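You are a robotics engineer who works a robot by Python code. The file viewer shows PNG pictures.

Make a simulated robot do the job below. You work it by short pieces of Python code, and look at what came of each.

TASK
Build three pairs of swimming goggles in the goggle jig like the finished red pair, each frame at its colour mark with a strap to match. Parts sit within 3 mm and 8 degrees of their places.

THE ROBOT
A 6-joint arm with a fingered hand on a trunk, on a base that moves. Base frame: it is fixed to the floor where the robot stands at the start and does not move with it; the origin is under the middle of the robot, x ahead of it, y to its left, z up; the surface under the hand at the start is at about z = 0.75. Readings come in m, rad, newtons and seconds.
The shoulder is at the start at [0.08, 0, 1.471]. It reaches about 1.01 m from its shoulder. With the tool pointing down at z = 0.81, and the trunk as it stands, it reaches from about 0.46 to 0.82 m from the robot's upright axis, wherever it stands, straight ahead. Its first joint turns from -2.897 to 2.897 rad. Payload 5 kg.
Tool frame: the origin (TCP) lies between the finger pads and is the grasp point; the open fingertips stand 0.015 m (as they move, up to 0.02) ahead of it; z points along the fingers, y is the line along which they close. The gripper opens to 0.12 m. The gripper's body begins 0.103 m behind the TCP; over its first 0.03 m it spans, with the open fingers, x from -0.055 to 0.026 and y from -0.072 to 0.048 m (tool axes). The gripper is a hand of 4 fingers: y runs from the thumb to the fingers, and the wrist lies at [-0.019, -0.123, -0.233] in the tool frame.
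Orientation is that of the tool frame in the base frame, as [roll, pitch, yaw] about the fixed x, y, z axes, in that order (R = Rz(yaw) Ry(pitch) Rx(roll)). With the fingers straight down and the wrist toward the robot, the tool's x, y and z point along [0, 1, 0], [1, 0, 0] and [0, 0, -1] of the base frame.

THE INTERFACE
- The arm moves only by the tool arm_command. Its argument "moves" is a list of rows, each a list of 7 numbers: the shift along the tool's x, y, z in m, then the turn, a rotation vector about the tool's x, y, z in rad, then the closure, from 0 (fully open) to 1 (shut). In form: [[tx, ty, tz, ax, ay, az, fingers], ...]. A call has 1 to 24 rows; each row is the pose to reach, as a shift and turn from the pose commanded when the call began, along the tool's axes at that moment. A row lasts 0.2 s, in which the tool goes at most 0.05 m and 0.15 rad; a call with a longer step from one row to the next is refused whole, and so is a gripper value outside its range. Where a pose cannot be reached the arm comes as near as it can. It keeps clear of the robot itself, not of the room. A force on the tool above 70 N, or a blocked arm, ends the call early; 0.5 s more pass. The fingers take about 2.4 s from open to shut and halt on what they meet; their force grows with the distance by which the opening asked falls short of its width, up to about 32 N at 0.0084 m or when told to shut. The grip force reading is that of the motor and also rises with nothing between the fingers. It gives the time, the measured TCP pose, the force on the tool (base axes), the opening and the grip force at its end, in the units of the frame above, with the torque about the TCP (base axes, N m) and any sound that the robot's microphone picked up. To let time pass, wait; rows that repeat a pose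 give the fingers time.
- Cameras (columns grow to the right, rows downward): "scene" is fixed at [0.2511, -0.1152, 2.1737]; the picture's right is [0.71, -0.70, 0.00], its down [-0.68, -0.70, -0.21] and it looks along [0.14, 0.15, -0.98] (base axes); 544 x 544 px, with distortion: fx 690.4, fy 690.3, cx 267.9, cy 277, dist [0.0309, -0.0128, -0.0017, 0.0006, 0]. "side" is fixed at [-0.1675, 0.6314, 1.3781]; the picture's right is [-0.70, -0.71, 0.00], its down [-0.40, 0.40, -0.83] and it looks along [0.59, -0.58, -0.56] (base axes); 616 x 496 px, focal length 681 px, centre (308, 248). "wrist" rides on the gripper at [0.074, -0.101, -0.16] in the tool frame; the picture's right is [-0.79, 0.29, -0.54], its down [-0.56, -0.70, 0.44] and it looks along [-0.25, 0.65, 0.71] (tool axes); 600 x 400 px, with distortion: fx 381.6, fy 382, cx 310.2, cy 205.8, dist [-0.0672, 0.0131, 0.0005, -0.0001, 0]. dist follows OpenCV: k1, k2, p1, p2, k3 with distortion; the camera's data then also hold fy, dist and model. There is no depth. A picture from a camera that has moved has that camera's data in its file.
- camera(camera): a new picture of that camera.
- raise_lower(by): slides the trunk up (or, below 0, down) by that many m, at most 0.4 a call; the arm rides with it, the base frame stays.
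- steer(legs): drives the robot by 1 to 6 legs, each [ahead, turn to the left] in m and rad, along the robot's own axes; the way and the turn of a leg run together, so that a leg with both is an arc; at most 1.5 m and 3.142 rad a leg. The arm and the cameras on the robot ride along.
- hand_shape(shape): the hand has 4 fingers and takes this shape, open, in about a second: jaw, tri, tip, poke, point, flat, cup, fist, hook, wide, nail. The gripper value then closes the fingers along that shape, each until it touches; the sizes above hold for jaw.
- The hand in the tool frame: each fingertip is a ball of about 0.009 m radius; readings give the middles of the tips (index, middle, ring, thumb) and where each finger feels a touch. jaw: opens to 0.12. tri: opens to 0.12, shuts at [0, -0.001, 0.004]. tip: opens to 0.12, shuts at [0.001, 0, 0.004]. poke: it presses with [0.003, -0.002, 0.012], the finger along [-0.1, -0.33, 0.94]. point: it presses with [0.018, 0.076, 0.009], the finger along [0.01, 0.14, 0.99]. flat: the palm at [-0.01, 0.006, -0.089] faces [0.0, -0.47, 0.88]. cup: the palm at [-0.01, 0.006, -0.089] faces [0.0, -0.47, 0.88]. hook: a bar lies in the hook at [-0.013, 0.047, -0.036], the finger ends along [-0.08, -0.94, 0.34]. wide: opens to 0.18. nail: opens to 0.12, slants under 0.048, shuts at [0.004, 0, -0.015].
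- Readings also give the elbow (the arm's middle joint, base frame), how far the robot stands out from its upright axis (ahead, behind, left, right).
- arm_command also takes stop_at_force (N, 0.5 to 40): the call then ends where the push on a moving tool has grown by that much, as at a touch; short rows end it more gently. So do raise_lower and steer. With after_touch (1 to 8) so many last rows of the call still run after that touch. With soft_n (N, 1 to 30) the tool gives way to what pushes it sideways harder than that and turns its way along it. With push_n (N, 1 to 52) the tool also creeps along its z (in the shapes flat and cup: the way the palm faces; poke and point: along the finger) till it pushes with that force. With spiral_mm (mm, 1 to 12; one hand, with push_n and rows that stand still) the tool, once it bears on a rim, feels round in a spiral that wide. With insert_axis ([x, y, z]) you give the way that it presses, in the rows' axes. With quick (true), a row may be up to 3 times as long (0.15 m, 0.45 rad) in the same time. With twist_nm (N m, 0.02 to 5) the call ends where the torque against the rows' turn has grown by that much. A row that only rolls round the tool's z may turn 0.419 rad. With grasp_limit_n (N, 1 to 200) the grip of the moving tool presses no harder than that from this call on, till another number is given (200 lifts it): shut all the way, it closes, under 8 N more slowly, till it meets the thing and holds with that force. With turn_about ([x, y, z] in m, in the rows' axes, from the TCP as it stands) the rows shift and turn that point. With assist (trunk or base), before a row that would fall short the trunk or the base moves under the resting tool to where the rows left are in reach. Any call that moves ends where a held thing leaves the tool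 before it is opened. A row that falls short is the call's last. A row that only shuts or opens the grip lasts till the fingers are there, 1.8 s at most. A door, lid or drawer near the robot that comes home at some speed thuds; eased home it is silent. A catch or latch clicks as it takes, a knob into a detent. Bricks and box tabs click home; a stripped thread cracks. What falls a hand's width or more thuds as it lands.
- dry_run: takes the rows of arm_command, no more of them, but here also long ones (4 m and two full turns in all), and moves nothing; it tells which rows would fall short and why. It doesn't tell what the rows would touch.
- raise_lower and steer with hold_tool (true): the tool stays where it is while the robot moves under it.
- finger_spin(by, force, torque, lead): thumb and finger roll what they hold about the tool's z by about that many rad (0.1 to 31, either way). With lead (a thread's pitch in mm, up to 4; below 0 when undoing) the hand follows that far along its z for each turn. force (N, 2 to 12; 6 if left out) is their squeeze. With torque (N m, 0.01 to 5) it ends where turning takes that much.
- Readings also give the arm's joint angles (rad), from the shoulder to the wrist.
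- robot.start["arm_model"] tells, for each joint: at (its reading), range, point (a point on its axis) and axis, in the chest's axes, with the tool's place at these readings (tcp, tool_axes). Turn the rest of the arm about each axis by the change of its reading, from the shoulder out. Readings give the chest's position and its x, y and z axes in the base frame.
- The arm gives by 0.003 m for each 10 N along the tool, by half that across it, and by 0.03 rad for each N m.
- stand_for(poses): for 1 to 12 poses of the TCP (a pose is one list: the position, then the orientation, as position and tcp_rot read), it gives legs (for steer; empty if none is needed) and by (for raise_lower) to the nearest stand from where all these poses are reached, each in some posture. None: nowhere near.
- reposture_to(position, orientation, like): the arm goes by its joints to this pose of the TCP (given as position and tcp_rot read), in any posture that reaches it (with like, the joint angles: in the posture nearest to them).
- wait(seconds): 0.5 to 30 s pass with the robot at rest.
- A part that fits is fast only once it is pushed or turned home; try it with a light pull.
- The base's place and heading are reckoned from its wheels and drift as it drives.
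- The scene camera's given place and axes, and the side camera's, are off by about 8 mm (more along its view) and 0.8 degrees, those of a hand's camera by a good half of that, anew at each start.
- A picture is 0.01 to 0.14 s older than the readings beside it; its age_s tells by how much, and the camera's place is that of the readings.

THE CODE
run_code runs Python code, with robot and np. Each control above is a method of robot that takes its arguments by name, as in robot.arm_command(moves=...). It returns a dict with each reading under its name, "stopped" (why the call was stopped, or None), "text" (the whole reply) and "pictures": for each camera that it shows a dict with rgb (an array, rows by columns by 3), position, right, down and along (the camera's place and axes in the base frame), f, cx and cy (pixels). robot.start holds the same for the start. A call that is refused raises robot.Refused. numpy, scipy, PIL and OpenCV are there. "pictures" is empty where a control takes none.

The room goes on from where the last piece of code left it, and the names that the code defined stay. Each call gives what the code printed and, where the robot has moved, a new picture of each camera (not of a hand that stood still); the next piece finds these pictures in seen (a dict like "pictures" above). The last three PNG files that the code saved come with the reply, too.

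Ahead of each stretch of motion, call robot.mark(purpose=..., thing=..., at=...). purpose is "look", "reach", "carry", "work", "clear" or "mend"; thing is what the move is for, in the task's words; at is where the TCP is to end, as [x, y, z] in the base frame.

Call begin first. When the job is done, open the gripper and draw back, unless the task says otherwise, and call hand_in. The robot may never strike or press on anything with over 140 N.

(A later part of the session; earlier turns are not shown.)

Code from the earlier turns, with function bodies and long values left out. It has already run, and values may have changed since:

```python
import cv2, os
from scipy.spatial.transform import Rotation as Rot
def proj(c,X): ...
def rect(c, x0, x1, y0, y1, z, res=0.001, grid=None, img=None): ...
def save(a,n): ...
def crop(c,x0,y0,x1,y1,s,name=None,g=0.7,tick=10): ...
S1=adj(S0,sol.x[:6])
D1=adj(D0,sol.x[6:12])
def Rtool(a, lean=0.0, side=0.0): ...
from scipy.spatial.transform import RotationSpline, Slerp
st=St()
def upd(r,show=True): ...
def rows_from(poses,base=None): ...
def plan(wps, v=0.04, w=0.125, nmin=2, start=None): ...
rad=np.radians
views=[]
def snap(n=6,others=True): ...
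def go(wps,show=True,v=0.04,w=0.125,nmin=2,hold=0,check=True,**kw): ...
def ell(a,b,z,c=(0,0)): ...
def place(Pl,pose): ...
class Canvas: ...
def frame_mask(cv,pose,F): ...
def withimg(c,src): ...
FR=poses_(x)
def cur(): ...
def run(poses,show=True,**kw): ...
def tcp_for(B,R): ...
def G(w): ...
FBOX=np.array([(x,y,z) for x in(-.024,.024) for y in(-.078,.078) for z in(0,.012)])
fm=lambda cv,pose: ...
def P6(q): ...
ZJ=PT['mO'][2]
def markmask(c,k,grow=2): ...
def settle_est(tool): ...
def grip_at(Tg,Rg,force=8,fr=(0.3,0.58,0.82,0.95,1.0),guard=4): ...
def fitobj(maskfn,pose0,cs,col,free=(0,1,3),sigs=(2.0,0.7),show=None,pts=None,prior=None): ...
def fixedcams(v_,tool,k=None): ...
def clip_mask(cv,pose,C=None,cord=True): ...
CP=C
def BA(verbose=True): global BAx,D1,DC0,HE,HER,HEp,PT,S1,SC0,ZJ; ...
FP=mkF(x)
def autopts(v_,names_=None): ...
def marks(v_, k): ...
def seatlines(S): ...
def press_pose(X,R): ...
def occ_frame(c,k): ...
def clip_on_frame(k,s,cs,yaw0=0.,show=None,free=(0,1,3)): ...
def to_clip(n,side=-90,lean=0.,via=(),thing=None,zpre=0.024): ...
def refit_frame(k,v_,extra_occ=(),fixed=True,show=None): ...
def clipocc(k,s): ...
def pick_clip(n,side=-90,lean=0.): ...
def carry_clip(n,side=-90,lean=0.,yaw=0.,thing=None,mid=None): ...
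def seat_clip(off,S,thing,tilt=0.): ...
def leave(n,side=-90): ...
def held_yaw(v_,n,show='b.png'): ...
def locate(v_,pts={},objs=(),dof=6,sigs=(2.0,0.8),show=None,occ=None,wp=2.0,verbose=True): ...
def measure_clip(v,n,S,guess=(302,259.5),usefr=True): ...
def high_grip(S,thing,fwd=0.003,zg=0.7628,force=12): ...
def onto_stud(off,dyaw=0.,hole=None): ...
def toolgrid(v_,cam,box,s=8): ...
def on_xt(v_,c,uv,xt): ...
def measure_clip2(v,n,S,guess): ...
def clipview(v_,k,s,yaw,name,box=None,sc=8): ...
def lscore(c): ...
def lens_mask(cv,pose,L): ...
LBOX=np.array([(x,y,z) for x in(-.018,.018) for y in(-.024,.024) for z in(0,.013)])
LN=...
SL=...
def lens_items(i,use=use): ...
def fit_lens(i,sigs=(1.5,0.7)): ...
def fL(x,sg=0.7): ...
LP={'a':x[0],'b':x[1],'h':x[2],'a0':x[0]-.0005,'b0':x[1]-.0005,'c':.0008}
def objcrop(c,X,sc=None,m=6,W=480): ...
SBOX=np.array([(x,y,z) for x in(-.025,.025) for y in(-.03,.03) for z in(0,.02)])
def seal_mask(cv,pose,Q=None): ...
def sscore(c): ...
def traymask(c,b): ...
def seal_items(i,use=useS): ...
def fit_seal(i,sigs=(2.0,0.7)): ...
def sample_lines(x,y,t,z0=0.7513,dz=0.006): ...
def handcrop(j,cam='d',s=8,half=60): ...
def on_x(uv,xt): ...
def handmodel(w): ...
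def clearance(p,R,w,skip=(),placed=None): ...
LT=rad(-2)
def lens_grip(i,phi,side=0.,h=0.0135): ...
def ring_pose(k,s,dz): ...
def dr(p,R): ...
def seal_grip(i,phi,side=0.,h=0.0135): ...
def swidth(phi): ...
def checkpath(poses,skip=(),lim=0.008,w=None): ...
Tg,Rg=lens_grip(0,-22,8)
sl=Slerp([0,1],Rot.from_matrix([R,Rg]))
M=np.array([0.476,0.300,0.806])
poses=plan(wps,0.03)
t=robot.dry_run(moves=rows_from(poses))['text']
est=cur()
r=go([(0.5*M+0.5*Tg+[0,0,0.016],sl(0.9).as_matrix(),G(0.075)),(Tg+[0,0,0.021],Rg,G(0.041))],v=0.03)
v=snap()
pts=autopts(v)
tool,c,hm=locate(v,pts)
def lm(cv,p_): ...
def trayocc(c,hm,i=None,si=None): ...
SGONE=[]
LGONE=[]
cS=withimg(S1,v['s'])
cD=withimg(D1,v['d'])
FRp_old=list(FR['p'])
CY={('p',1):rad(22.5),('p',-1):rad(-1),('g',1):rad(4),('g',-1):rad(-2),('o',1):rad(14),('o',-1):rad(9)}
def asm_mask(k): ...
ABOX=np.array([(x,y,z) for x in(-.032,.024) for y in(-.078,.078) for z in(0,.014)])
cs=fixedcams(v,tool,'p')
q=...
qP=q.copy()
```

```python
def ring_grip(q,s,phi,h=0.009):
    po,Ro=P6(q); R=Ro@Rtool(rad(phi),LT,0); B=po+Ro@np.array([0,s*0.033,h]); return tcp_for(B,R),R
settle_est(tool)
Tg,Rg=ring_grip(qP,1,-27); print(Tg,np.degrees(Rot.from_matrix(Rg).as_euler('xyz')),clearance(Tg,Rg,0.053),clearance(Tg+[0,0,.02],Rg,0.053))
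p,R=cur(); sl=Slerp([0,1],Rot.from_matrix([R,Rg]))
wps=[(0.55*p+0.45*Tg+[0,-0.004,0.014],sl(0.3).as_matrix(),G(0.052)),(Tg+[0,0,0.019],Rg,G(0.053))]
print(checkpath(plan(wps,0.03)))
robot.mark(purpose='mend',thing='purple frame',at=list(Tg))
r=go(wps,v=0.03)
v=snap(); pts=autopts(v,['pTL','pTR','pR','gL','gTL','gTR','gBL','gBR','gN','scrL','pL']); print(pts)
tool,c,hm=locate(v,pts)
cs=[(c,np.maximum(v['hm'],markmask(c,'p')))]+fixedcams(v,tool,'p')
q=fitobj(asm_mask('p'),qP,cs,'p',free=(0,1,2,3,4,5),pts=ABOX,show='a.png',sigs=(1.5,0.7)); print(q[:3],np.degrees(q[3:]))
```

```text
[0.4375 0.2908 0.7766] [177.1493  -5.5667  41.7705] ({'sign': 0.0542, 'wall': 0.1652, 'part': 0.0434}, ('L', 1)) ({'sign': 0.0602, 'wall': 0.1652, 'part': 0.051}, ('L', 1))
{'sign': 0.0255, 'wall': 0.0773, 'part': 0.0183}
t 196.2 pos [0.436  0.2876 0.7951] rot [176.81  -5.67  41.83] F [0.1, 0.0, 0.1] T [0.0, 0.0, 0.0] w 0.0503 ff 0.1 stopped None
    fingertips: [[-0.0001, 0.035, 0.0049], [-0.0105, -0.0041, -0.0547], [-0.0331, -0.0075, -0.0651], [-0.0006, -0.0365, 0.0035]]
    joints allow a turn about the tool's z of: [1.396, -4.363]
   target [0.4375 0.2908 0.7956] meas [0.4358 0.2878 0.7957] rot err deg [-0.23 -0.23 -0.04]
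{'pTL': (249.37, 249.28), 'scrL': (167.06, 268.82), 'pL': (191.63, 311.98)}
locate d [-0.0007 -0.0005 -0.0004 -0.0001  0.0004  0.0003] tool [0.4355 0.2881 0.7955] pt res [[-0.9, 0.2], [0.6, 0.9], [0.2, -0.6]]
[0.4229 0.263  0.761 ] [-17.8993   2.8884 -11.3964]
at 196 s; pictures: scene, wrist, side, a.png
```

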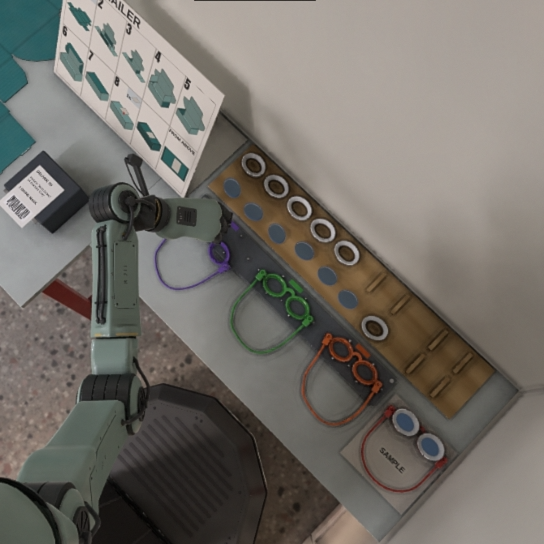

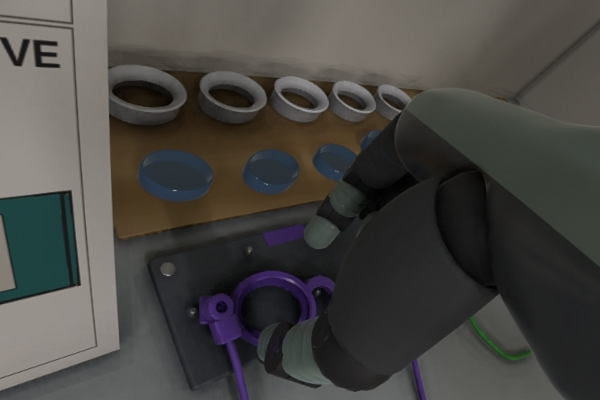

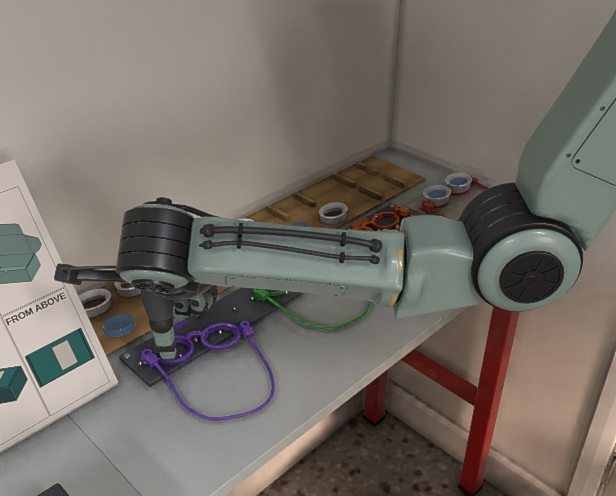

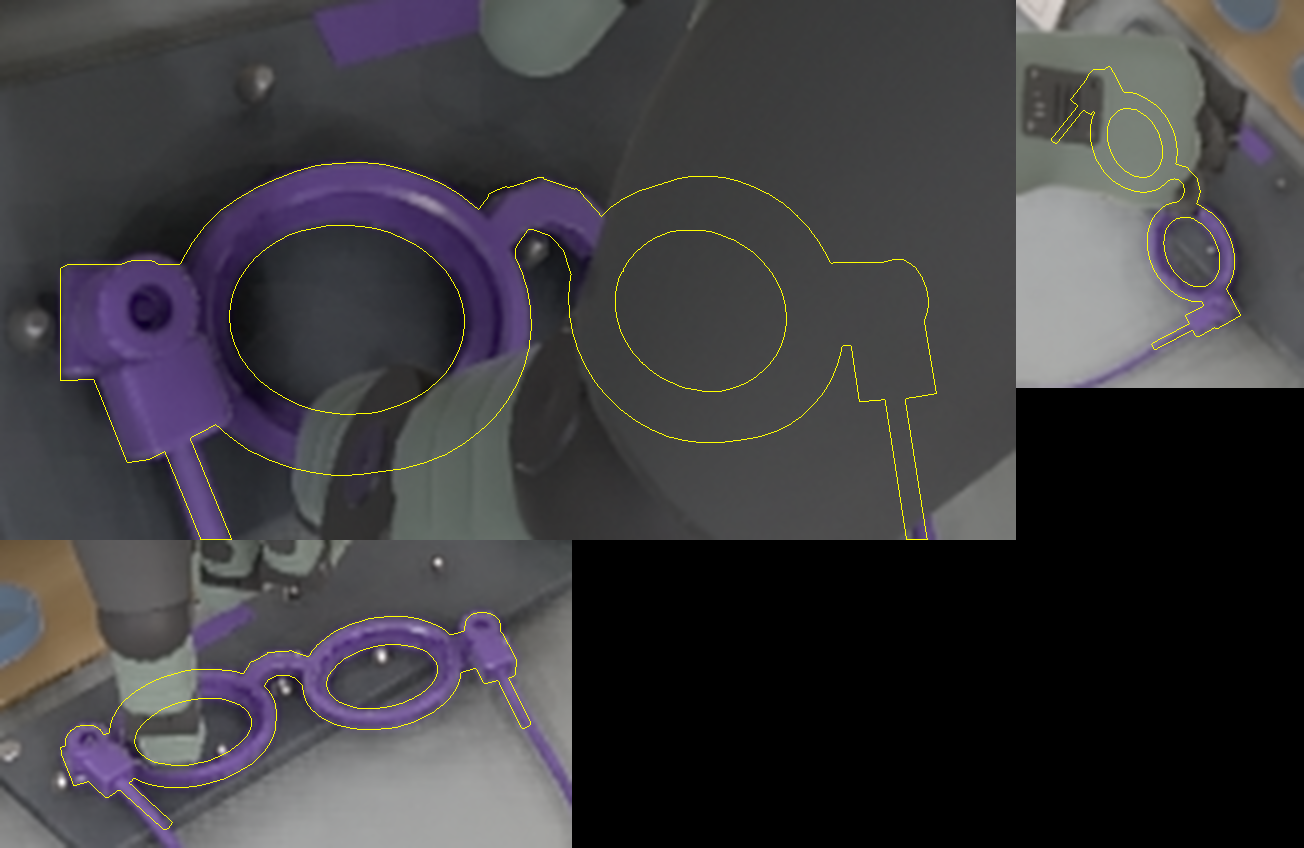

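```python
vold=v; v=snap(); pts=autopts(v,['pTL','scrL','pL','pN']); print(pts)
print(np.abs(v['w']['rgbf']-vold['w']['rgbf'])[280:350,190:330].mean(),np.abs(v['d']['rgbf']-vold['d']['rgbf'])[320:420,140:280].max())
tool,c,hm=locate(v,pts)
cs=[(c,np.maximum(v['hm'],markmask(c,'p')))]+fixedcams(v,tool,'p')
q2=fitobj(asm_mask('p'),q,cs,'p',free=(0,1,2,3,4,5),pts=ABOX,sigs=(1.0,0.7),prior=[.01,.01,.01,1,1,1]); print(q2[:3],np.degrees(q2[3:]))
P=P6(q2)
for s in (1,-1):
    E=place(ell(.0273,.0212,0,(0,s*.033)),P); print(s,place(np.array([[0,s*.033,0]]),P),'lowest',E[E[:,2].argmin()],'tail',place(np.array([[-0.0168,s*.069,0.003]]),P))
Tg,Rg=ring_grip(q2,1,-27); print(Tg,np.degrees(Rot.from_matrix(Rg).as_euler('xyz')))
for yt in(0.035,-0.036):
    b=Tg+Rg@np.array([0,yt,0.004]); nl=Tg+Rg@np.array([0,yt+np.sign(yt)*0.002,0.0163]); print('ball',b,'nail',nl)
save(crop(v['d'],120,295,290,425,8,None,0.6,10),'a.png')
```

```text
{'pTL': (249.36, 249.3), 'scrL': (167.05, 268.82), 'pL': (191.62, 311.97), 'pN': (317.1, 290.98)}
0.61380386 2.0
locate d [-0.0004 -0.0005 -0.0005 -0.0001  0.0004  0.0007] tool [0.4357 0.2881 0.7954] pt res [[-0.7, 0.4], [0.7, 1.1], [0.3, -0.4], [-0.3, -0.6]]
[0.423  0.2629 0.7609] [-18.3204   2.566  -13.6335]
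1 [[0.433  0.2943 0.7624]] lowest [0.412  0.2938 0.7572] tail [[0.4277 0.3338 0.7629]]
-1 [[0.4129 0.2315 0.7595]] lowest [0.3919 0.231  0.7544] tail [[0.3858 0.2024 0.7569]]
[0.4302 0.294  0.7751] [166.9117  -8.3823  45.8015]
ball [0.4548 0.2692 0.7791] nail [0.4594 0.2671 0.7677]
ball [0.4069 0.3191 0.7632] nail [0.4088 0.3198 0.7509]
at 196 s; pictures: a.png
```

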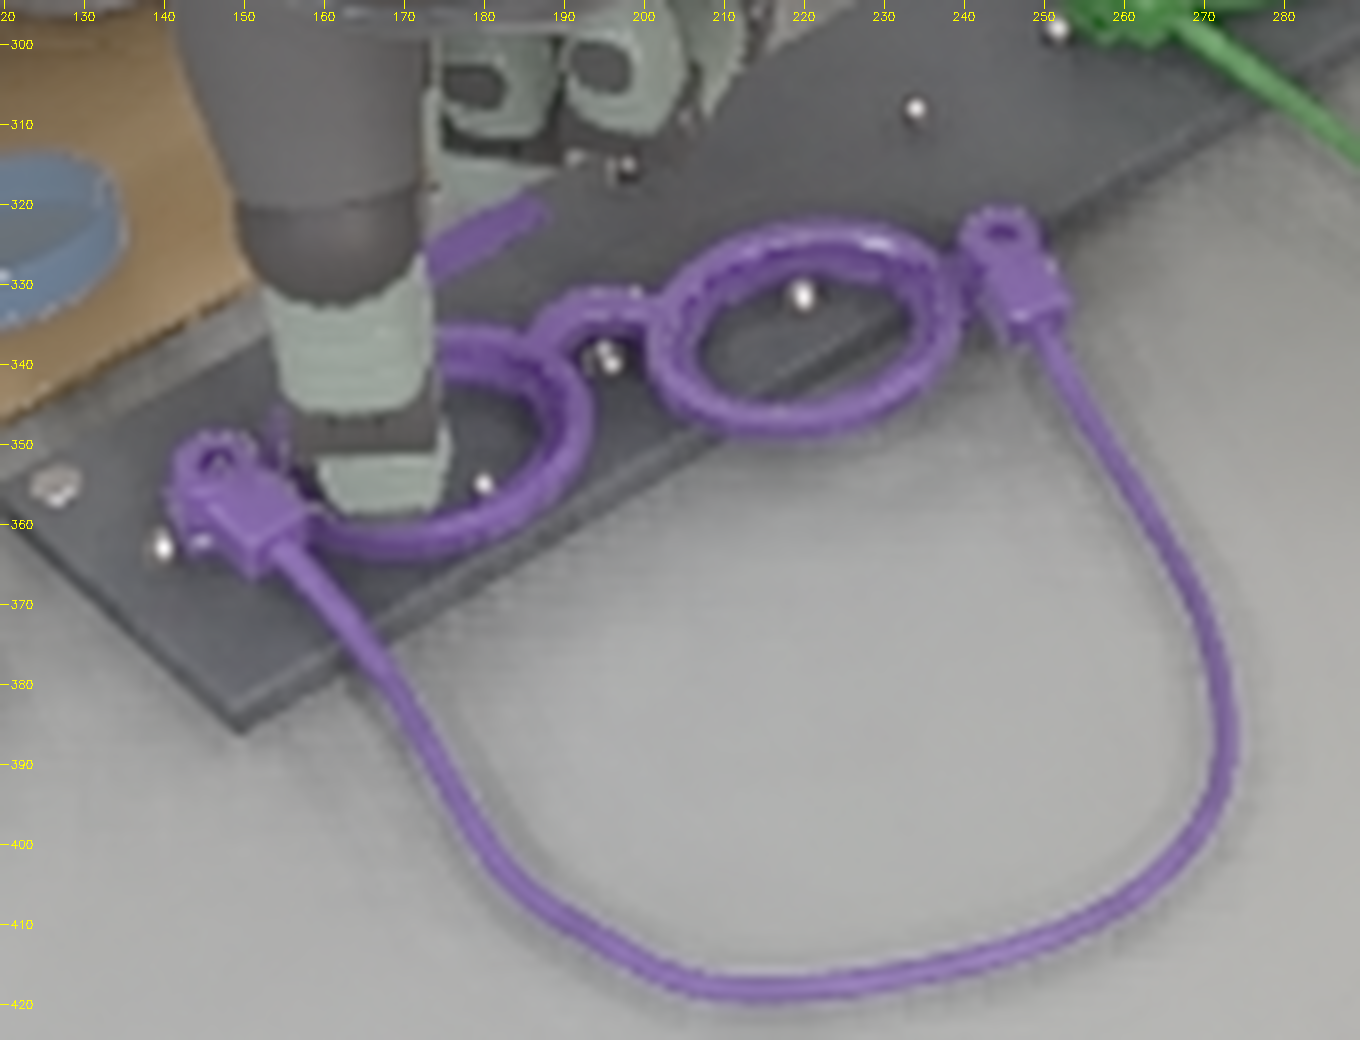

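```python
def asm_mask(k):
    def f(cv,pose):
        pose=pose if isinstance(pose,tuple) else P6(pose)
        m=frame_mask(cv,pose,FP)
        for s in(1,-1):
            cp=(place(np.array([[0,s*0.069,0.003]]),pose)[0],pose[1]@Rot.from_rotvec([0,0,CY[(k,s)]]).as_matrix())
            m=np.maximum(m,clip_mask(cv,cp,CP,cord=False))
        return m
    return f
def cordocc(k,q,c,m):
    m=m.copy(); P=P6(q)
    for s in(1,-1):
        cp=(place(np.array([[0,s*0.069,0.003]]),P)[0],P[1]@Rot.from_rotvec([0,0,CY[(k,s)]]).as_matrix())
        for d_,r_ in((0.021,0.004),(0.026,0.006),(0.034,0.008),(0.044,0.011),(0.056,0.014)):
            X=place(np.array([[-d_,0,0.003]]),cp)[0]; u=proj(c,X); cv2.circle(m,(int(round(u[0])),int(round(u[1]))),int(r_*c['f']/np.linalg.norm(X-c['position']))+1,1,-1)
    return m
def fit_asm(k,v_,q0,show=None,fixed=True,free=(0,1,2,3,4,5)):
    cs=[(v_['c'],np.maximum(v_['hm'],markmask(v_['c'],k)))]+(fixedcams(v_,v_['tool'],k) if fixed else [])
    cs=[(c,cordocc(k,q0,c,m)) for c,m in cs]
    return fitobj(asm_mask(k),q0,cs,{'o':'oj'}.get(k,k),free=free,pts=ABOX,sigs=(1.5,0.7,0.7),prior=[.01,.01,.01,1,1,1],show=show)
for p0 in (-4,-13):
    q3=fit_asm('p',v,np.r_[q2[:5],rad(p0)],show='a.png'); print(q3[:3],np.degrees(q3[3:]))
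P=P6(q3)
for s in (1,-1):
    E=place(ell(.0273,.0212,0,(0,s*.033)),P); print(s,place(np.array([[0,s*.033,0]]),P),'lowest',E[E[:,2].argmin()],'tail',place(np.array([[-0.0168,s*.069,0.003]]),P))
for n_ in ('pN','pBL','pBR','pL'): print(n_,P[1].T@(PT[n_]-P[0]))
```

```text
[0.423  0.2631 0.7611] [-17.8967   2.9045 -10.2114]
[0.423  0.2631 0.7612] [-17.8692   3.0445 -10.7115]
1 [[0.4328 0.2946 0.763 ]] lowest [0.4114 0.2906 0.7588] tail [[0.4272 0.334  0.7647]]
-1 [[0.4132 0.2317 0.7595]] lowest [0.3918 0.2276 0.7553] tail [[0.3862 0.2024 0.7575]]
pN [ 0.0114 -0.0018 -0.0022]
pBL [-0.0092  0.0262  0.0002]
pBR [ 0.0106 -0.0368 -0.0002]
pL [ 0.      0.0772 -0.0043]
at 196 s; pictures: a.png
```

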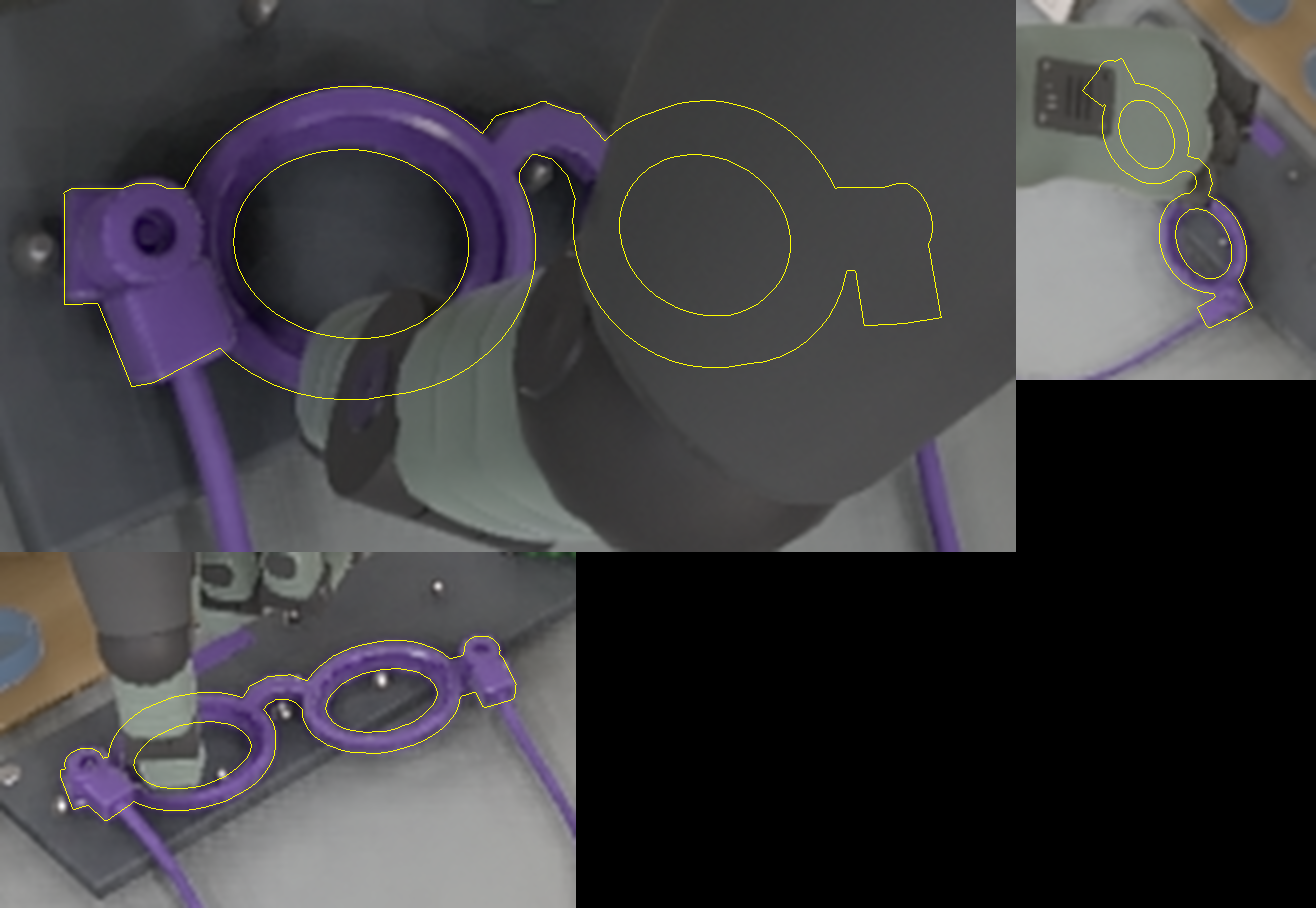

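```python
for j,k in [(47,'g'),(47,'o'),(54,'g'),(50,'g'),(50,'o')]:
    v_=views[j]; q_=fit_asm(k,v_,np.r_[FR[k][:2],ZJ,FR[k][3],0,0]); print(j,k,(q_[:3]-np.r_[FR[k][:2],ZJ]).round(4),np.degrees(q_[3:]).round(1))
for j in (56,57,58):
    v_=views[j]; q_=fit_asm('p',v_,np.r_[FRp_old[:2],ZJ,FRp_old[3],0,0]); print(j,'p',(q_[:3]-np.r_[FRp_old[:2],ZJ]).round(4),np.degrees(q_[3:]).round(1))
v_=views[47]; cs=[(v_['c'],np.maximum(v_['hm'],markmask(v_['c'],'p')))]+fixedcams(v_,v_['tool'],'p')
q_=fitobj(fm,np.r_[FRp_old[:2],ZJ,FRp_old[3],0,0],cs,'p',free=(0,1,2,3,4,5),pts=FBOX); print((q_[:3]-np.r_[FRp_old[:2],ZJ]).round(4),np.degrees(q_[3:]).round(1))
q_=fit_asm('g',v,np.r_[FR['g'][:2],ZJ,FR['g'][3],0,0]); print('now g',(q_[:3]-np.r_[FR['g'][:2],ZJ]).round(4),np.degrees(q_[3:]).round(1))
```

```text
47 g [-0.0001  0.0006 -0.0014] [0.4 2.2 1.1]
47 o [0.0006 0.0005 0.0001] [ 1.   6.4 -3.1]
54 g [-0.0003 -0.      0.0012] [0.1 0.4 0.9]
50 g [-0.0002  0.0002 -0.0003] [-0.4 -3.5  0.4]
50 o [ 0.0006  0.0004 -0.0005] [ 0.4  0.1 -2.4]
56 p [-0.0014  0.0004  0.001 ] [ 0.  -0.7  0.7]
57 p [-0.0001 -0.0004  0.0015] [ 0.7 -0.1  0.4]
58 p [-0.0011  0.0004  0.0024] [ 0.1 -0.9 -1.6]
[-0.0001  0.0009  0.0016] [0.7 0.9 0. ]
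now g [-0.0004 -0.      0.0004] [-0.5 -2.9  2. ]
at 196 s; pictures: none, as the robot has not moved
```

```python
q4=fit_asm('p',v,np.r_[q3[:2],0.7590,q3[3:]],free=(0,1,3,4,5)); print(q4[:3],np.degrees(q4[3:])); P=P6(q4)
for s in (1,-1):
    E=place(ell(.0273,.0212,0,(0,s*.033)),P); print(s,place(np.array([[0,s*.033,0]]),P),'lowest',E[E[:,2].argmin()])
for n_ in ('pN','pBL','pBR','pL'): print(n_,P[1].T@(PT[n_]-P[0]))
def ring_grip(q,s,phi,h=0.009,side=0.):
    po,Ro=P6(q); R=Ro@Rtool(rad(phi),LT,rad(side)); B=po+Ro@np.array([0,s*0.033,h]); return tcp_for(B,R),R
for phi,h,side in((-49,0.0095,-7),(-40,0.0095,-6),(-33,0.0095,-6)):
    Tg,Rg=ring_grip(q4,-1,phi,h,side); print(phi,Tg,np.degrees(Rot.from_matrix(Rg).as_euler('xyz')))
    for yt,zt in((0.031,0.005),(-0.032,0.003),(0.036,0.005),(-0.037,0.003)):
        b=Tg+Rg@np.array([0,yt,zt]); nl=[Tg+Rg@np.array([xx,yt+np.sign(yt)*0.002,zt+0.0115]) for xx in(-.0045,.0045)]; print('   ball',b,'nail',nl[0],nl[1])
```

```text
[0.4237 0.2618 0.759 ] [-17.6389   2.4914 -10.9509]
1 [[0.4335 0.2933 0.7604]] lowest [0.4122 0.2927 0.7562]
-1 [[0.414  0.2303 0.7576]] lowest [0.3928 0.2297 0.7534]
pN [ 0.0107 -0.0007  0.0001]
pBL [-0.0098  0.0274  0.0029]
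pBR [ 0.0097 -0.0357  0.0018]
pL [-0.0003  0.0784 -0.0012]
-49 [0.4118 0.23   0.771 ] [172.6903  -2.8978  23.409 ]
   ball [0.4243 0.2012 0.7699] nail [0.4221 0.1965 0.7586] [0.4303 0.2001 0.759 ]
   ball [0.3997 0.2589 0.7639] nail [0.3959 0.2579 0.752 ] [0.4041 0.2614 0.7525]
   ball [0.4263 0.1967 0.7706] nail [0.424  0.192  0.7592] [0.4323 0.1955 0.7597]
   ball [0.3977 0.2635 0.7633] nail [0.394  0.2624 0.7514] [0.4022 0.266  0.7519]
-40 [0.4118 0.2301 0.771 ] [171.209   -2.9478  32.4183]
   ball [0.4287 0.2036 0.7708] nail [0.4274 0.1983 0.7595] [0.435  0.2031 0.7599]
   ball [0.3955 0.2566 0.7631] nail [0.3921 0.2547 0.7512] [0.3996 0.2595 0.7517]
   ball [0.4313 0.1994 0.7715] nail [0.43   0.1941 0.7602] [0.4376 0.1989 0.7607]
   ball [0.3928 0.2608 0.7624] nail [0.3894 0.2589 0.7505] [0.397  0.2637 0.7509]
-33 [0.4119 0.2301 0.771 ] [170.1741  -2.0611  39.3299]
   ball [0.4318 0.2058 0.7713] nail [0.4311 0.2002 0.7602] [0.4381 0.2059 0.7605]
   ball [0.3925 0.2543 0.7626] nail [0.3893 0.2517 0.7507] [0.3963 0.2574 0.7511]
   ball [0.4349 0.202  0.7722] nail [0.4342 0.1963 0.761 ] [0.4412 0.202  0.7614]
   ball [0.3894 0.2581 0.7617] nail [0.3862 0.2556 0.7499] [0.3932 0.2613 0.7502]
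at 196 s; pictures: none, as the robot has not moved
```

```python
settle_est(v['tool'])
Tg,Rg=ring_grip(q4,-1,-49,0.009,-7)
p,R=cur(); sl=Slerp([0,1],Rot.from_matrix([R,Rg]))
wps=[(np.r_[0.45*p[:2]+0.55*Tg[:2],0.797],sl(0.6).as_matrix(),G(0.057)),(Tg+[0,0,0.018],Rg,G(0.057))]
robot.mark(purpose='mend',thing='purple frame',at=list(Tg))
r=go(wps,v=0.025)
v=snap(); pts=autopts(v,['pTL','pTR','pR','gL','gTL','gTR','gBL','gBR','gN','scrL','pL','pN']); print(pts)
tool,c,hm=locate(v,pts)
q5=fit_asm('p',v,q4,free=(0,1,3,4,5),show='a.png'); print(q5[:3],np.degrees(q5[3:]))
print(ring_grip(q5,-1,-49,0.009,-7)[0]-Tg)
```

```text
t 197.6 pos [0.4117 0.2314 0.7898] rot [172.52  -2.69  23.38] F [0.6, -0.2, 0.6] T [-0.04, 0.02, 0.01] w 0.0546 ff 0.1 stopped None
    fingertips: [[0.0, 0.0363, 0.005], [-0.0105, -0.0041, -0.0547], [-0.0331, -0.0075, -0.0651], [-0.0004, -0.0369, 0.0042]]
    joints allow a turn about the tool's z of: [0.349, -3.84]
   target [0.4119 0.23   0.7885] meas [0.4122 0.2315 0.7897] rot err deg [-0.12  0.1   0.02]
{'pTL': (124.18, 272.39), 'pTR': (222.32, 218.54), 'pR': (292.85, 219.72), 'gTL': (325.84, 160.59), 'gTR': (359.36, 143.52), 'pL': (57.78, 384.03)}
locate d [ 0.0012  0.0002 -0.0006  0.0002  0.0001  0.0007] tool [0.4135 0.2313 0.7888] pt res [[-0.1, 0.9], [-0.1, -0.4], [-0.3, 0.1], [-0.2, 0.6], [-0.1, -0.7], [0.1, -0.5]]
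[0.4234 0.2621 0.759 ] [-18.1843   2.0766 -11.3599]
[-0.0007  0.0006  0.0002]
at 198 s; pictures: scene, wrist, side, a.png
```

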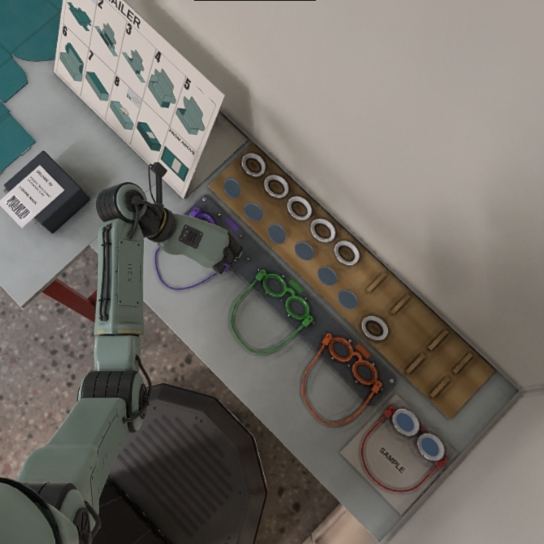

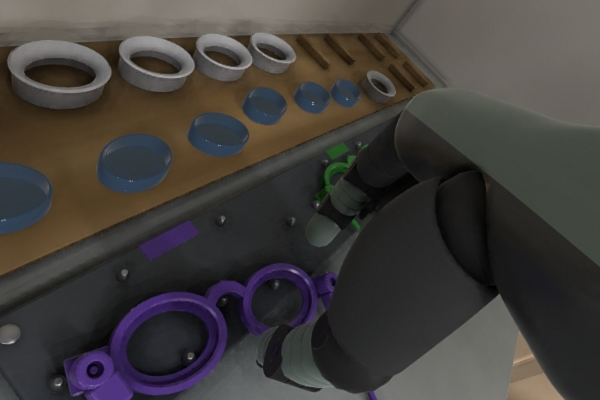

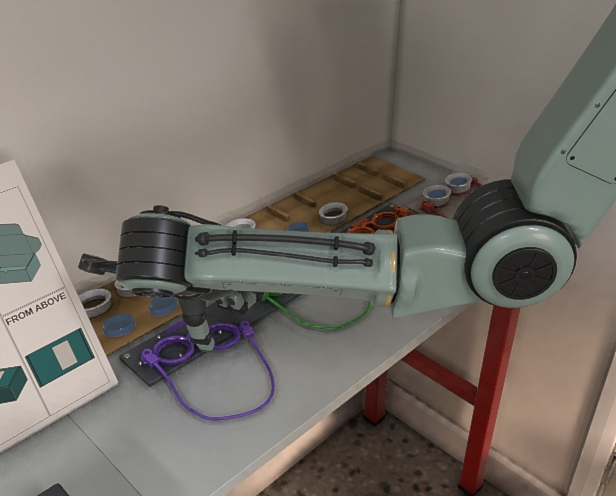

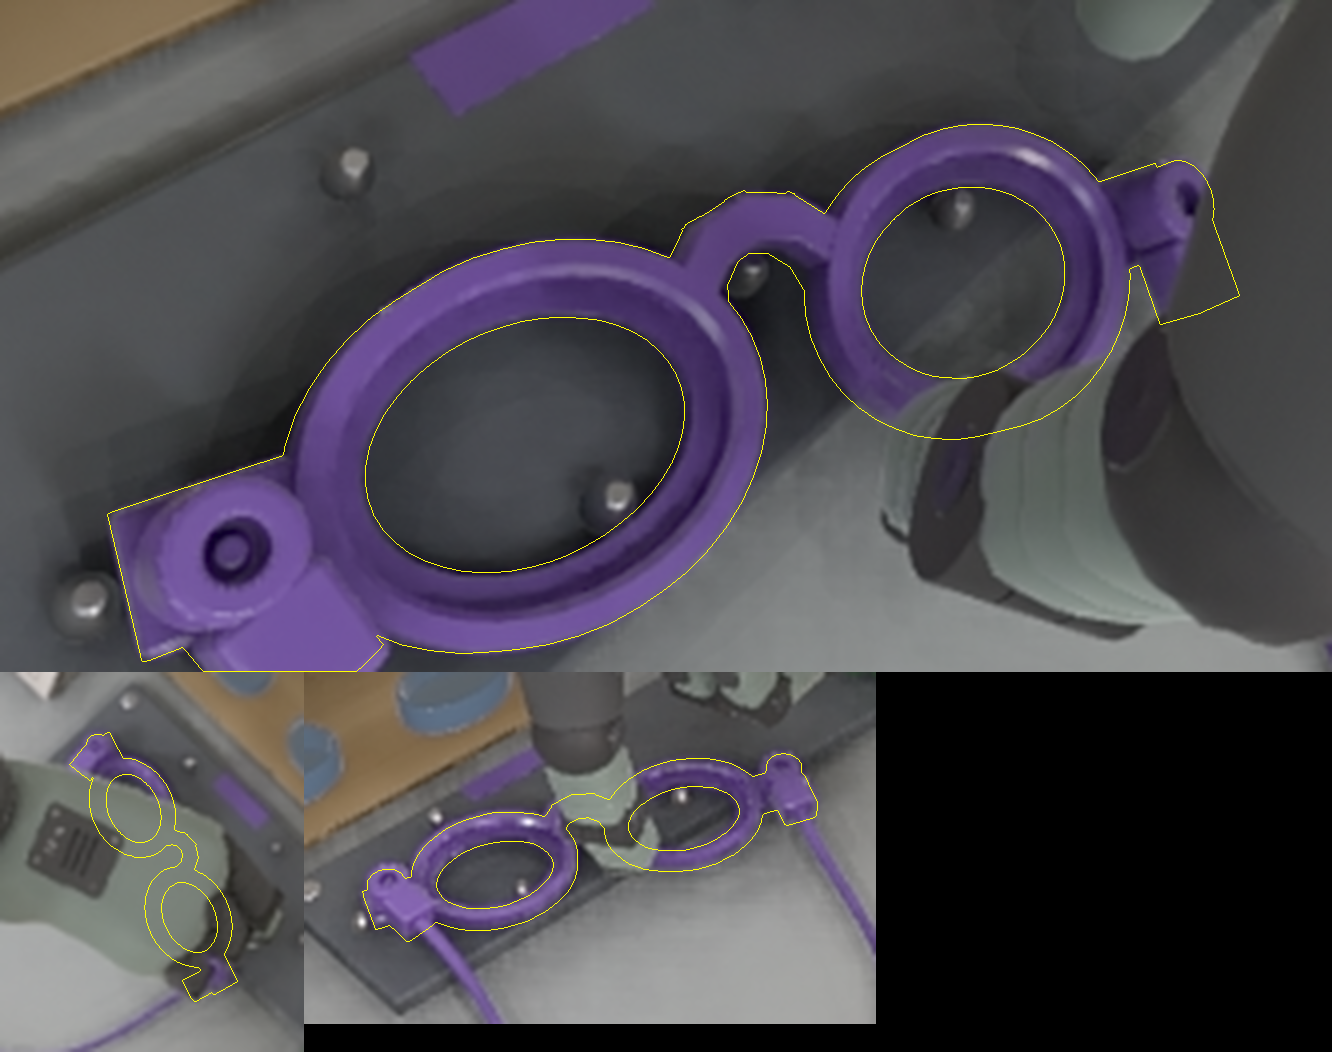

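```python
settle_est(tool)
q5=0.5*(q4+q5); Tg,Rg=ring_grip(q5,-1,-49,0.009,-7)
r=grip_at(Tg,Rg,force=10,guard=3)
v=snap(); pts=autopts(v,['pTL','pTR','pR','gL','gTL','gTR','gBL','gBR','gN','scrL','pL','pN']); print(pts)
tool,c,hm=locate(v,pts)
q6=fit_asm('p',v,q5,show='a.png'); print(q6[:3],np.degrees(q6[3:]))
```

```text
t 198.8 pos [0.4103 0.2295 0.7708] rot [172.63  -2.58  23.38] F [-0.1, -0.1, -0.1] T [0.0, -0.01, 0.02] w 0.0546 ff 0.0 stopped None
    fingertips: [[0.0, 0.0363, 0.005], [-0.0105, -0.0041, -0.0547], [-0.0331, -0.0075, -0.0651], [-0.0004, -0.0369, 0.0042]]
    joints allow a turn about the tool's z of: [0.524, -4.363]
   target [0.4116 0.2303 0.7706] meas [0.4104 0.2298 0.7708] rot err deg [0.12 0.36 0.3 ]
t 200.6 pos [0.412  0.2308 0.7742] rot [172.52  -2.86  23.26] F [-1.4, 1.0, 5.0] T [0.01, 0.0, -0.01] w 0.0387 ff 9.6 stopped None
    mean force: [-0.23, 0.33, 1.5]
    fingertips: [[0.0008, 0.0253, 0.0042], [-0.0104, -0.0039, -0.068], [-0.0328, -0.0069, -0.0752], [0.0013, -0.028, 0.0027]]
    touch: [[-0.0017, 0.0246, 0.0134], -, -, [0.0018, -0.0203, 0.0052]]
    joints allow a turn about the tool's z of: [0.524, -4.363]
   target [0.4116 0.2303 0.7706] meas [0.4115 0.2312 0.7739] rot err deg [0.08 0.05 0.19]
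{'pTL': (128.91, 254.63), 'pTR': (230.22, 201.87), 'pR': (302.52, 204.1), 'gTL': (333.69, 146.89), 'gTR': (365.89, 130.41), 'pL': (59.21, 370.62), 'pN': (233.15, 283.08)}
locate d [ 0.0002  0.0003  0.0003 -0.0004 -0.0001 -0.0015] tool [0.4115 0.2312 0.7728] pt res [[-0.2, 0.6], [0.0, -0.7], [-0.3, 0.6], [0.1, 0.3], [0.8, -0.2], [-0.3, -0.4], [0.7, -0.0]]
[0.4265 0.2607 0.7606] [-19.1261   2.9108   4.9583]
at 201 s; pictures: scene, wrist, side, a.png
```

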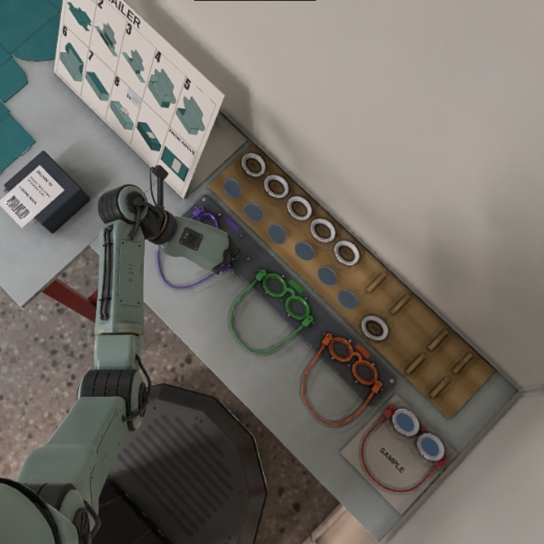

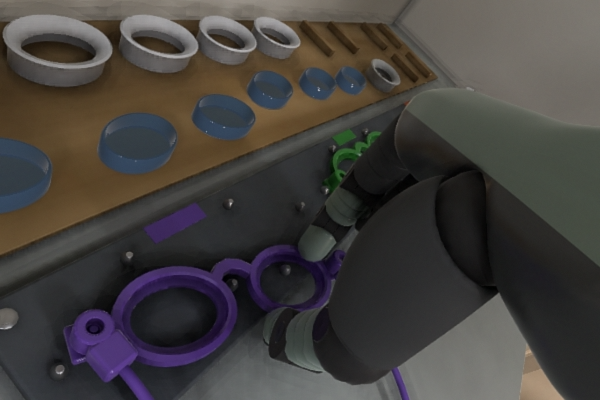

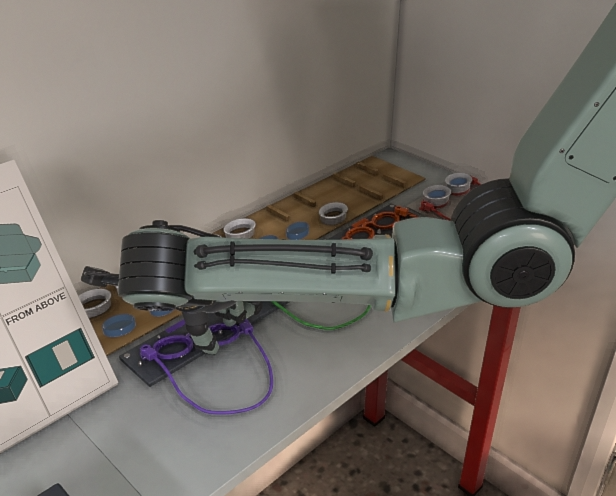

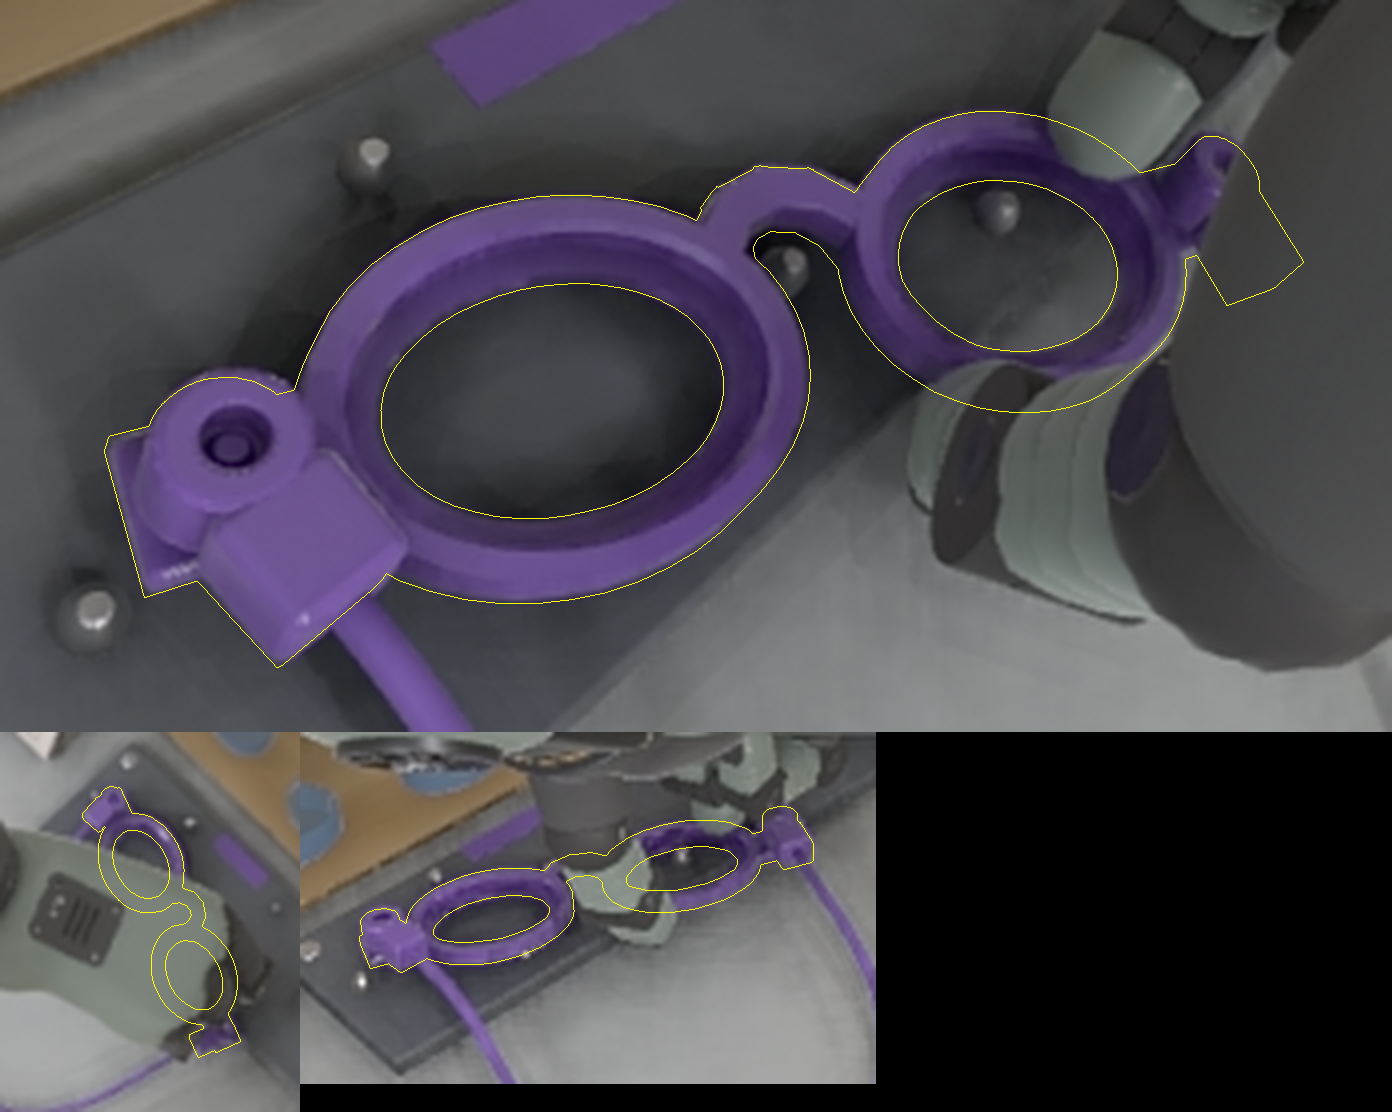

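```python
p,R=cur(); st.est=(p+[0,0,0.0003],R); p,R=cur()
Rn=Rtool(rad(-19-27),LT,0); sl=Slerp([0,1],Rot.from_matrix([R,Rn]))
Ph=np.array([0.414,0.229,0.797])
robot.mark(purpose='mend',thing='purple frame',at=list(Ph))
r=run([(p+[0,0,0.001],R,G(0.048)),(p+[0,0,0.001],R,G(0.056)),(p+[0,0,0.006],R,G(0.06)),(p+[0,0,0.015],sl(0.15).as_matrix(),G(0.066)),(np.r_[Ph[:2],0.793],sl(0.45).as_matrix(),G(0.072)),(Ph,sl(0.75).as_matrix(),G(0.08)),(Ph,Rn,G(0.088))])
est=cur(); r=robot.hand_shape(shape='nail'); upd(r,True); st.est=est; st.g=0.
v=snap(); pts=autopts(v,['pTL','pTR','pR','gL','gTL','gTR','gBL','gBR','gN','scrL','pL','pN']); print(pts)
tool,c,hm=locate(v,pts)
q7=fit_asm('p',v,np.r_[q6[:2],0.760,q6[3:5],0],show='a.png'); print(q7[:3],np.degrees(q7[3:]))
```

```text
t 203.4 pos [0.4127 0.2301 0.7974] rot [178.08  -0.11  44.  ] F [-0.9, -0.2, -0.2] T [0.0, 0.0, 0.01] w 0.0928 ff 0.1 stopped None
    fingertips: [[0.0001, 0.053, 0.0046], [-0.0109, -0.004, -0.0563], [-0.0335, -0.0082, -0.066], [-0.0001, -0.0543, 0.0037]]
    joints allow a turn about the tool's z of: [0.524, -3.491]
   target [0.414 0.229 0.797] meas [0.4129 0.2294 0.7977] rot err deg [ 0.14  0.01 -0.08]
t 204.3 pos [0.4126 0.2299 0.7974] rot [178.13  -0.11  43.89] F [0.0, 0.1, 0.1] T [0.01, -0.01, 0.03] w 0.1125 ff 0.1 stopped None
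    fingertips: [[-0.0003, 0.0668, 0.0043], [-0.0109, -0.004, -0.0563], [-0.0335, -0.0082, -0.066], [0.0003, -0.0703, 0.0028]]
{'pTL': (139.88, 222.33), 'pTR': (245.54, 210.36), 'pR': (313.33, 234.92), 'gL': (344.49, 229.62), 'scrL': (29.8, 235.61), 'pL': (47.86, 286.19)}
locate d [-0.0002  0.0004 -0.0003 -0.0005  0.0002  0.0013] tool [0.413  0.2295 0.7973] pt res [[-0.2, 0.6], [0.1, -0.3], [-0.5, 0.2], [0.2, -0.9], [0.3, -0.0], [-0.2, 0.2]]
[0.4268 0.2599 0.7623] [-19.3962   4.744   -2.198 ]
at 205 s; pictures: scene, wrist, side, a.png
```

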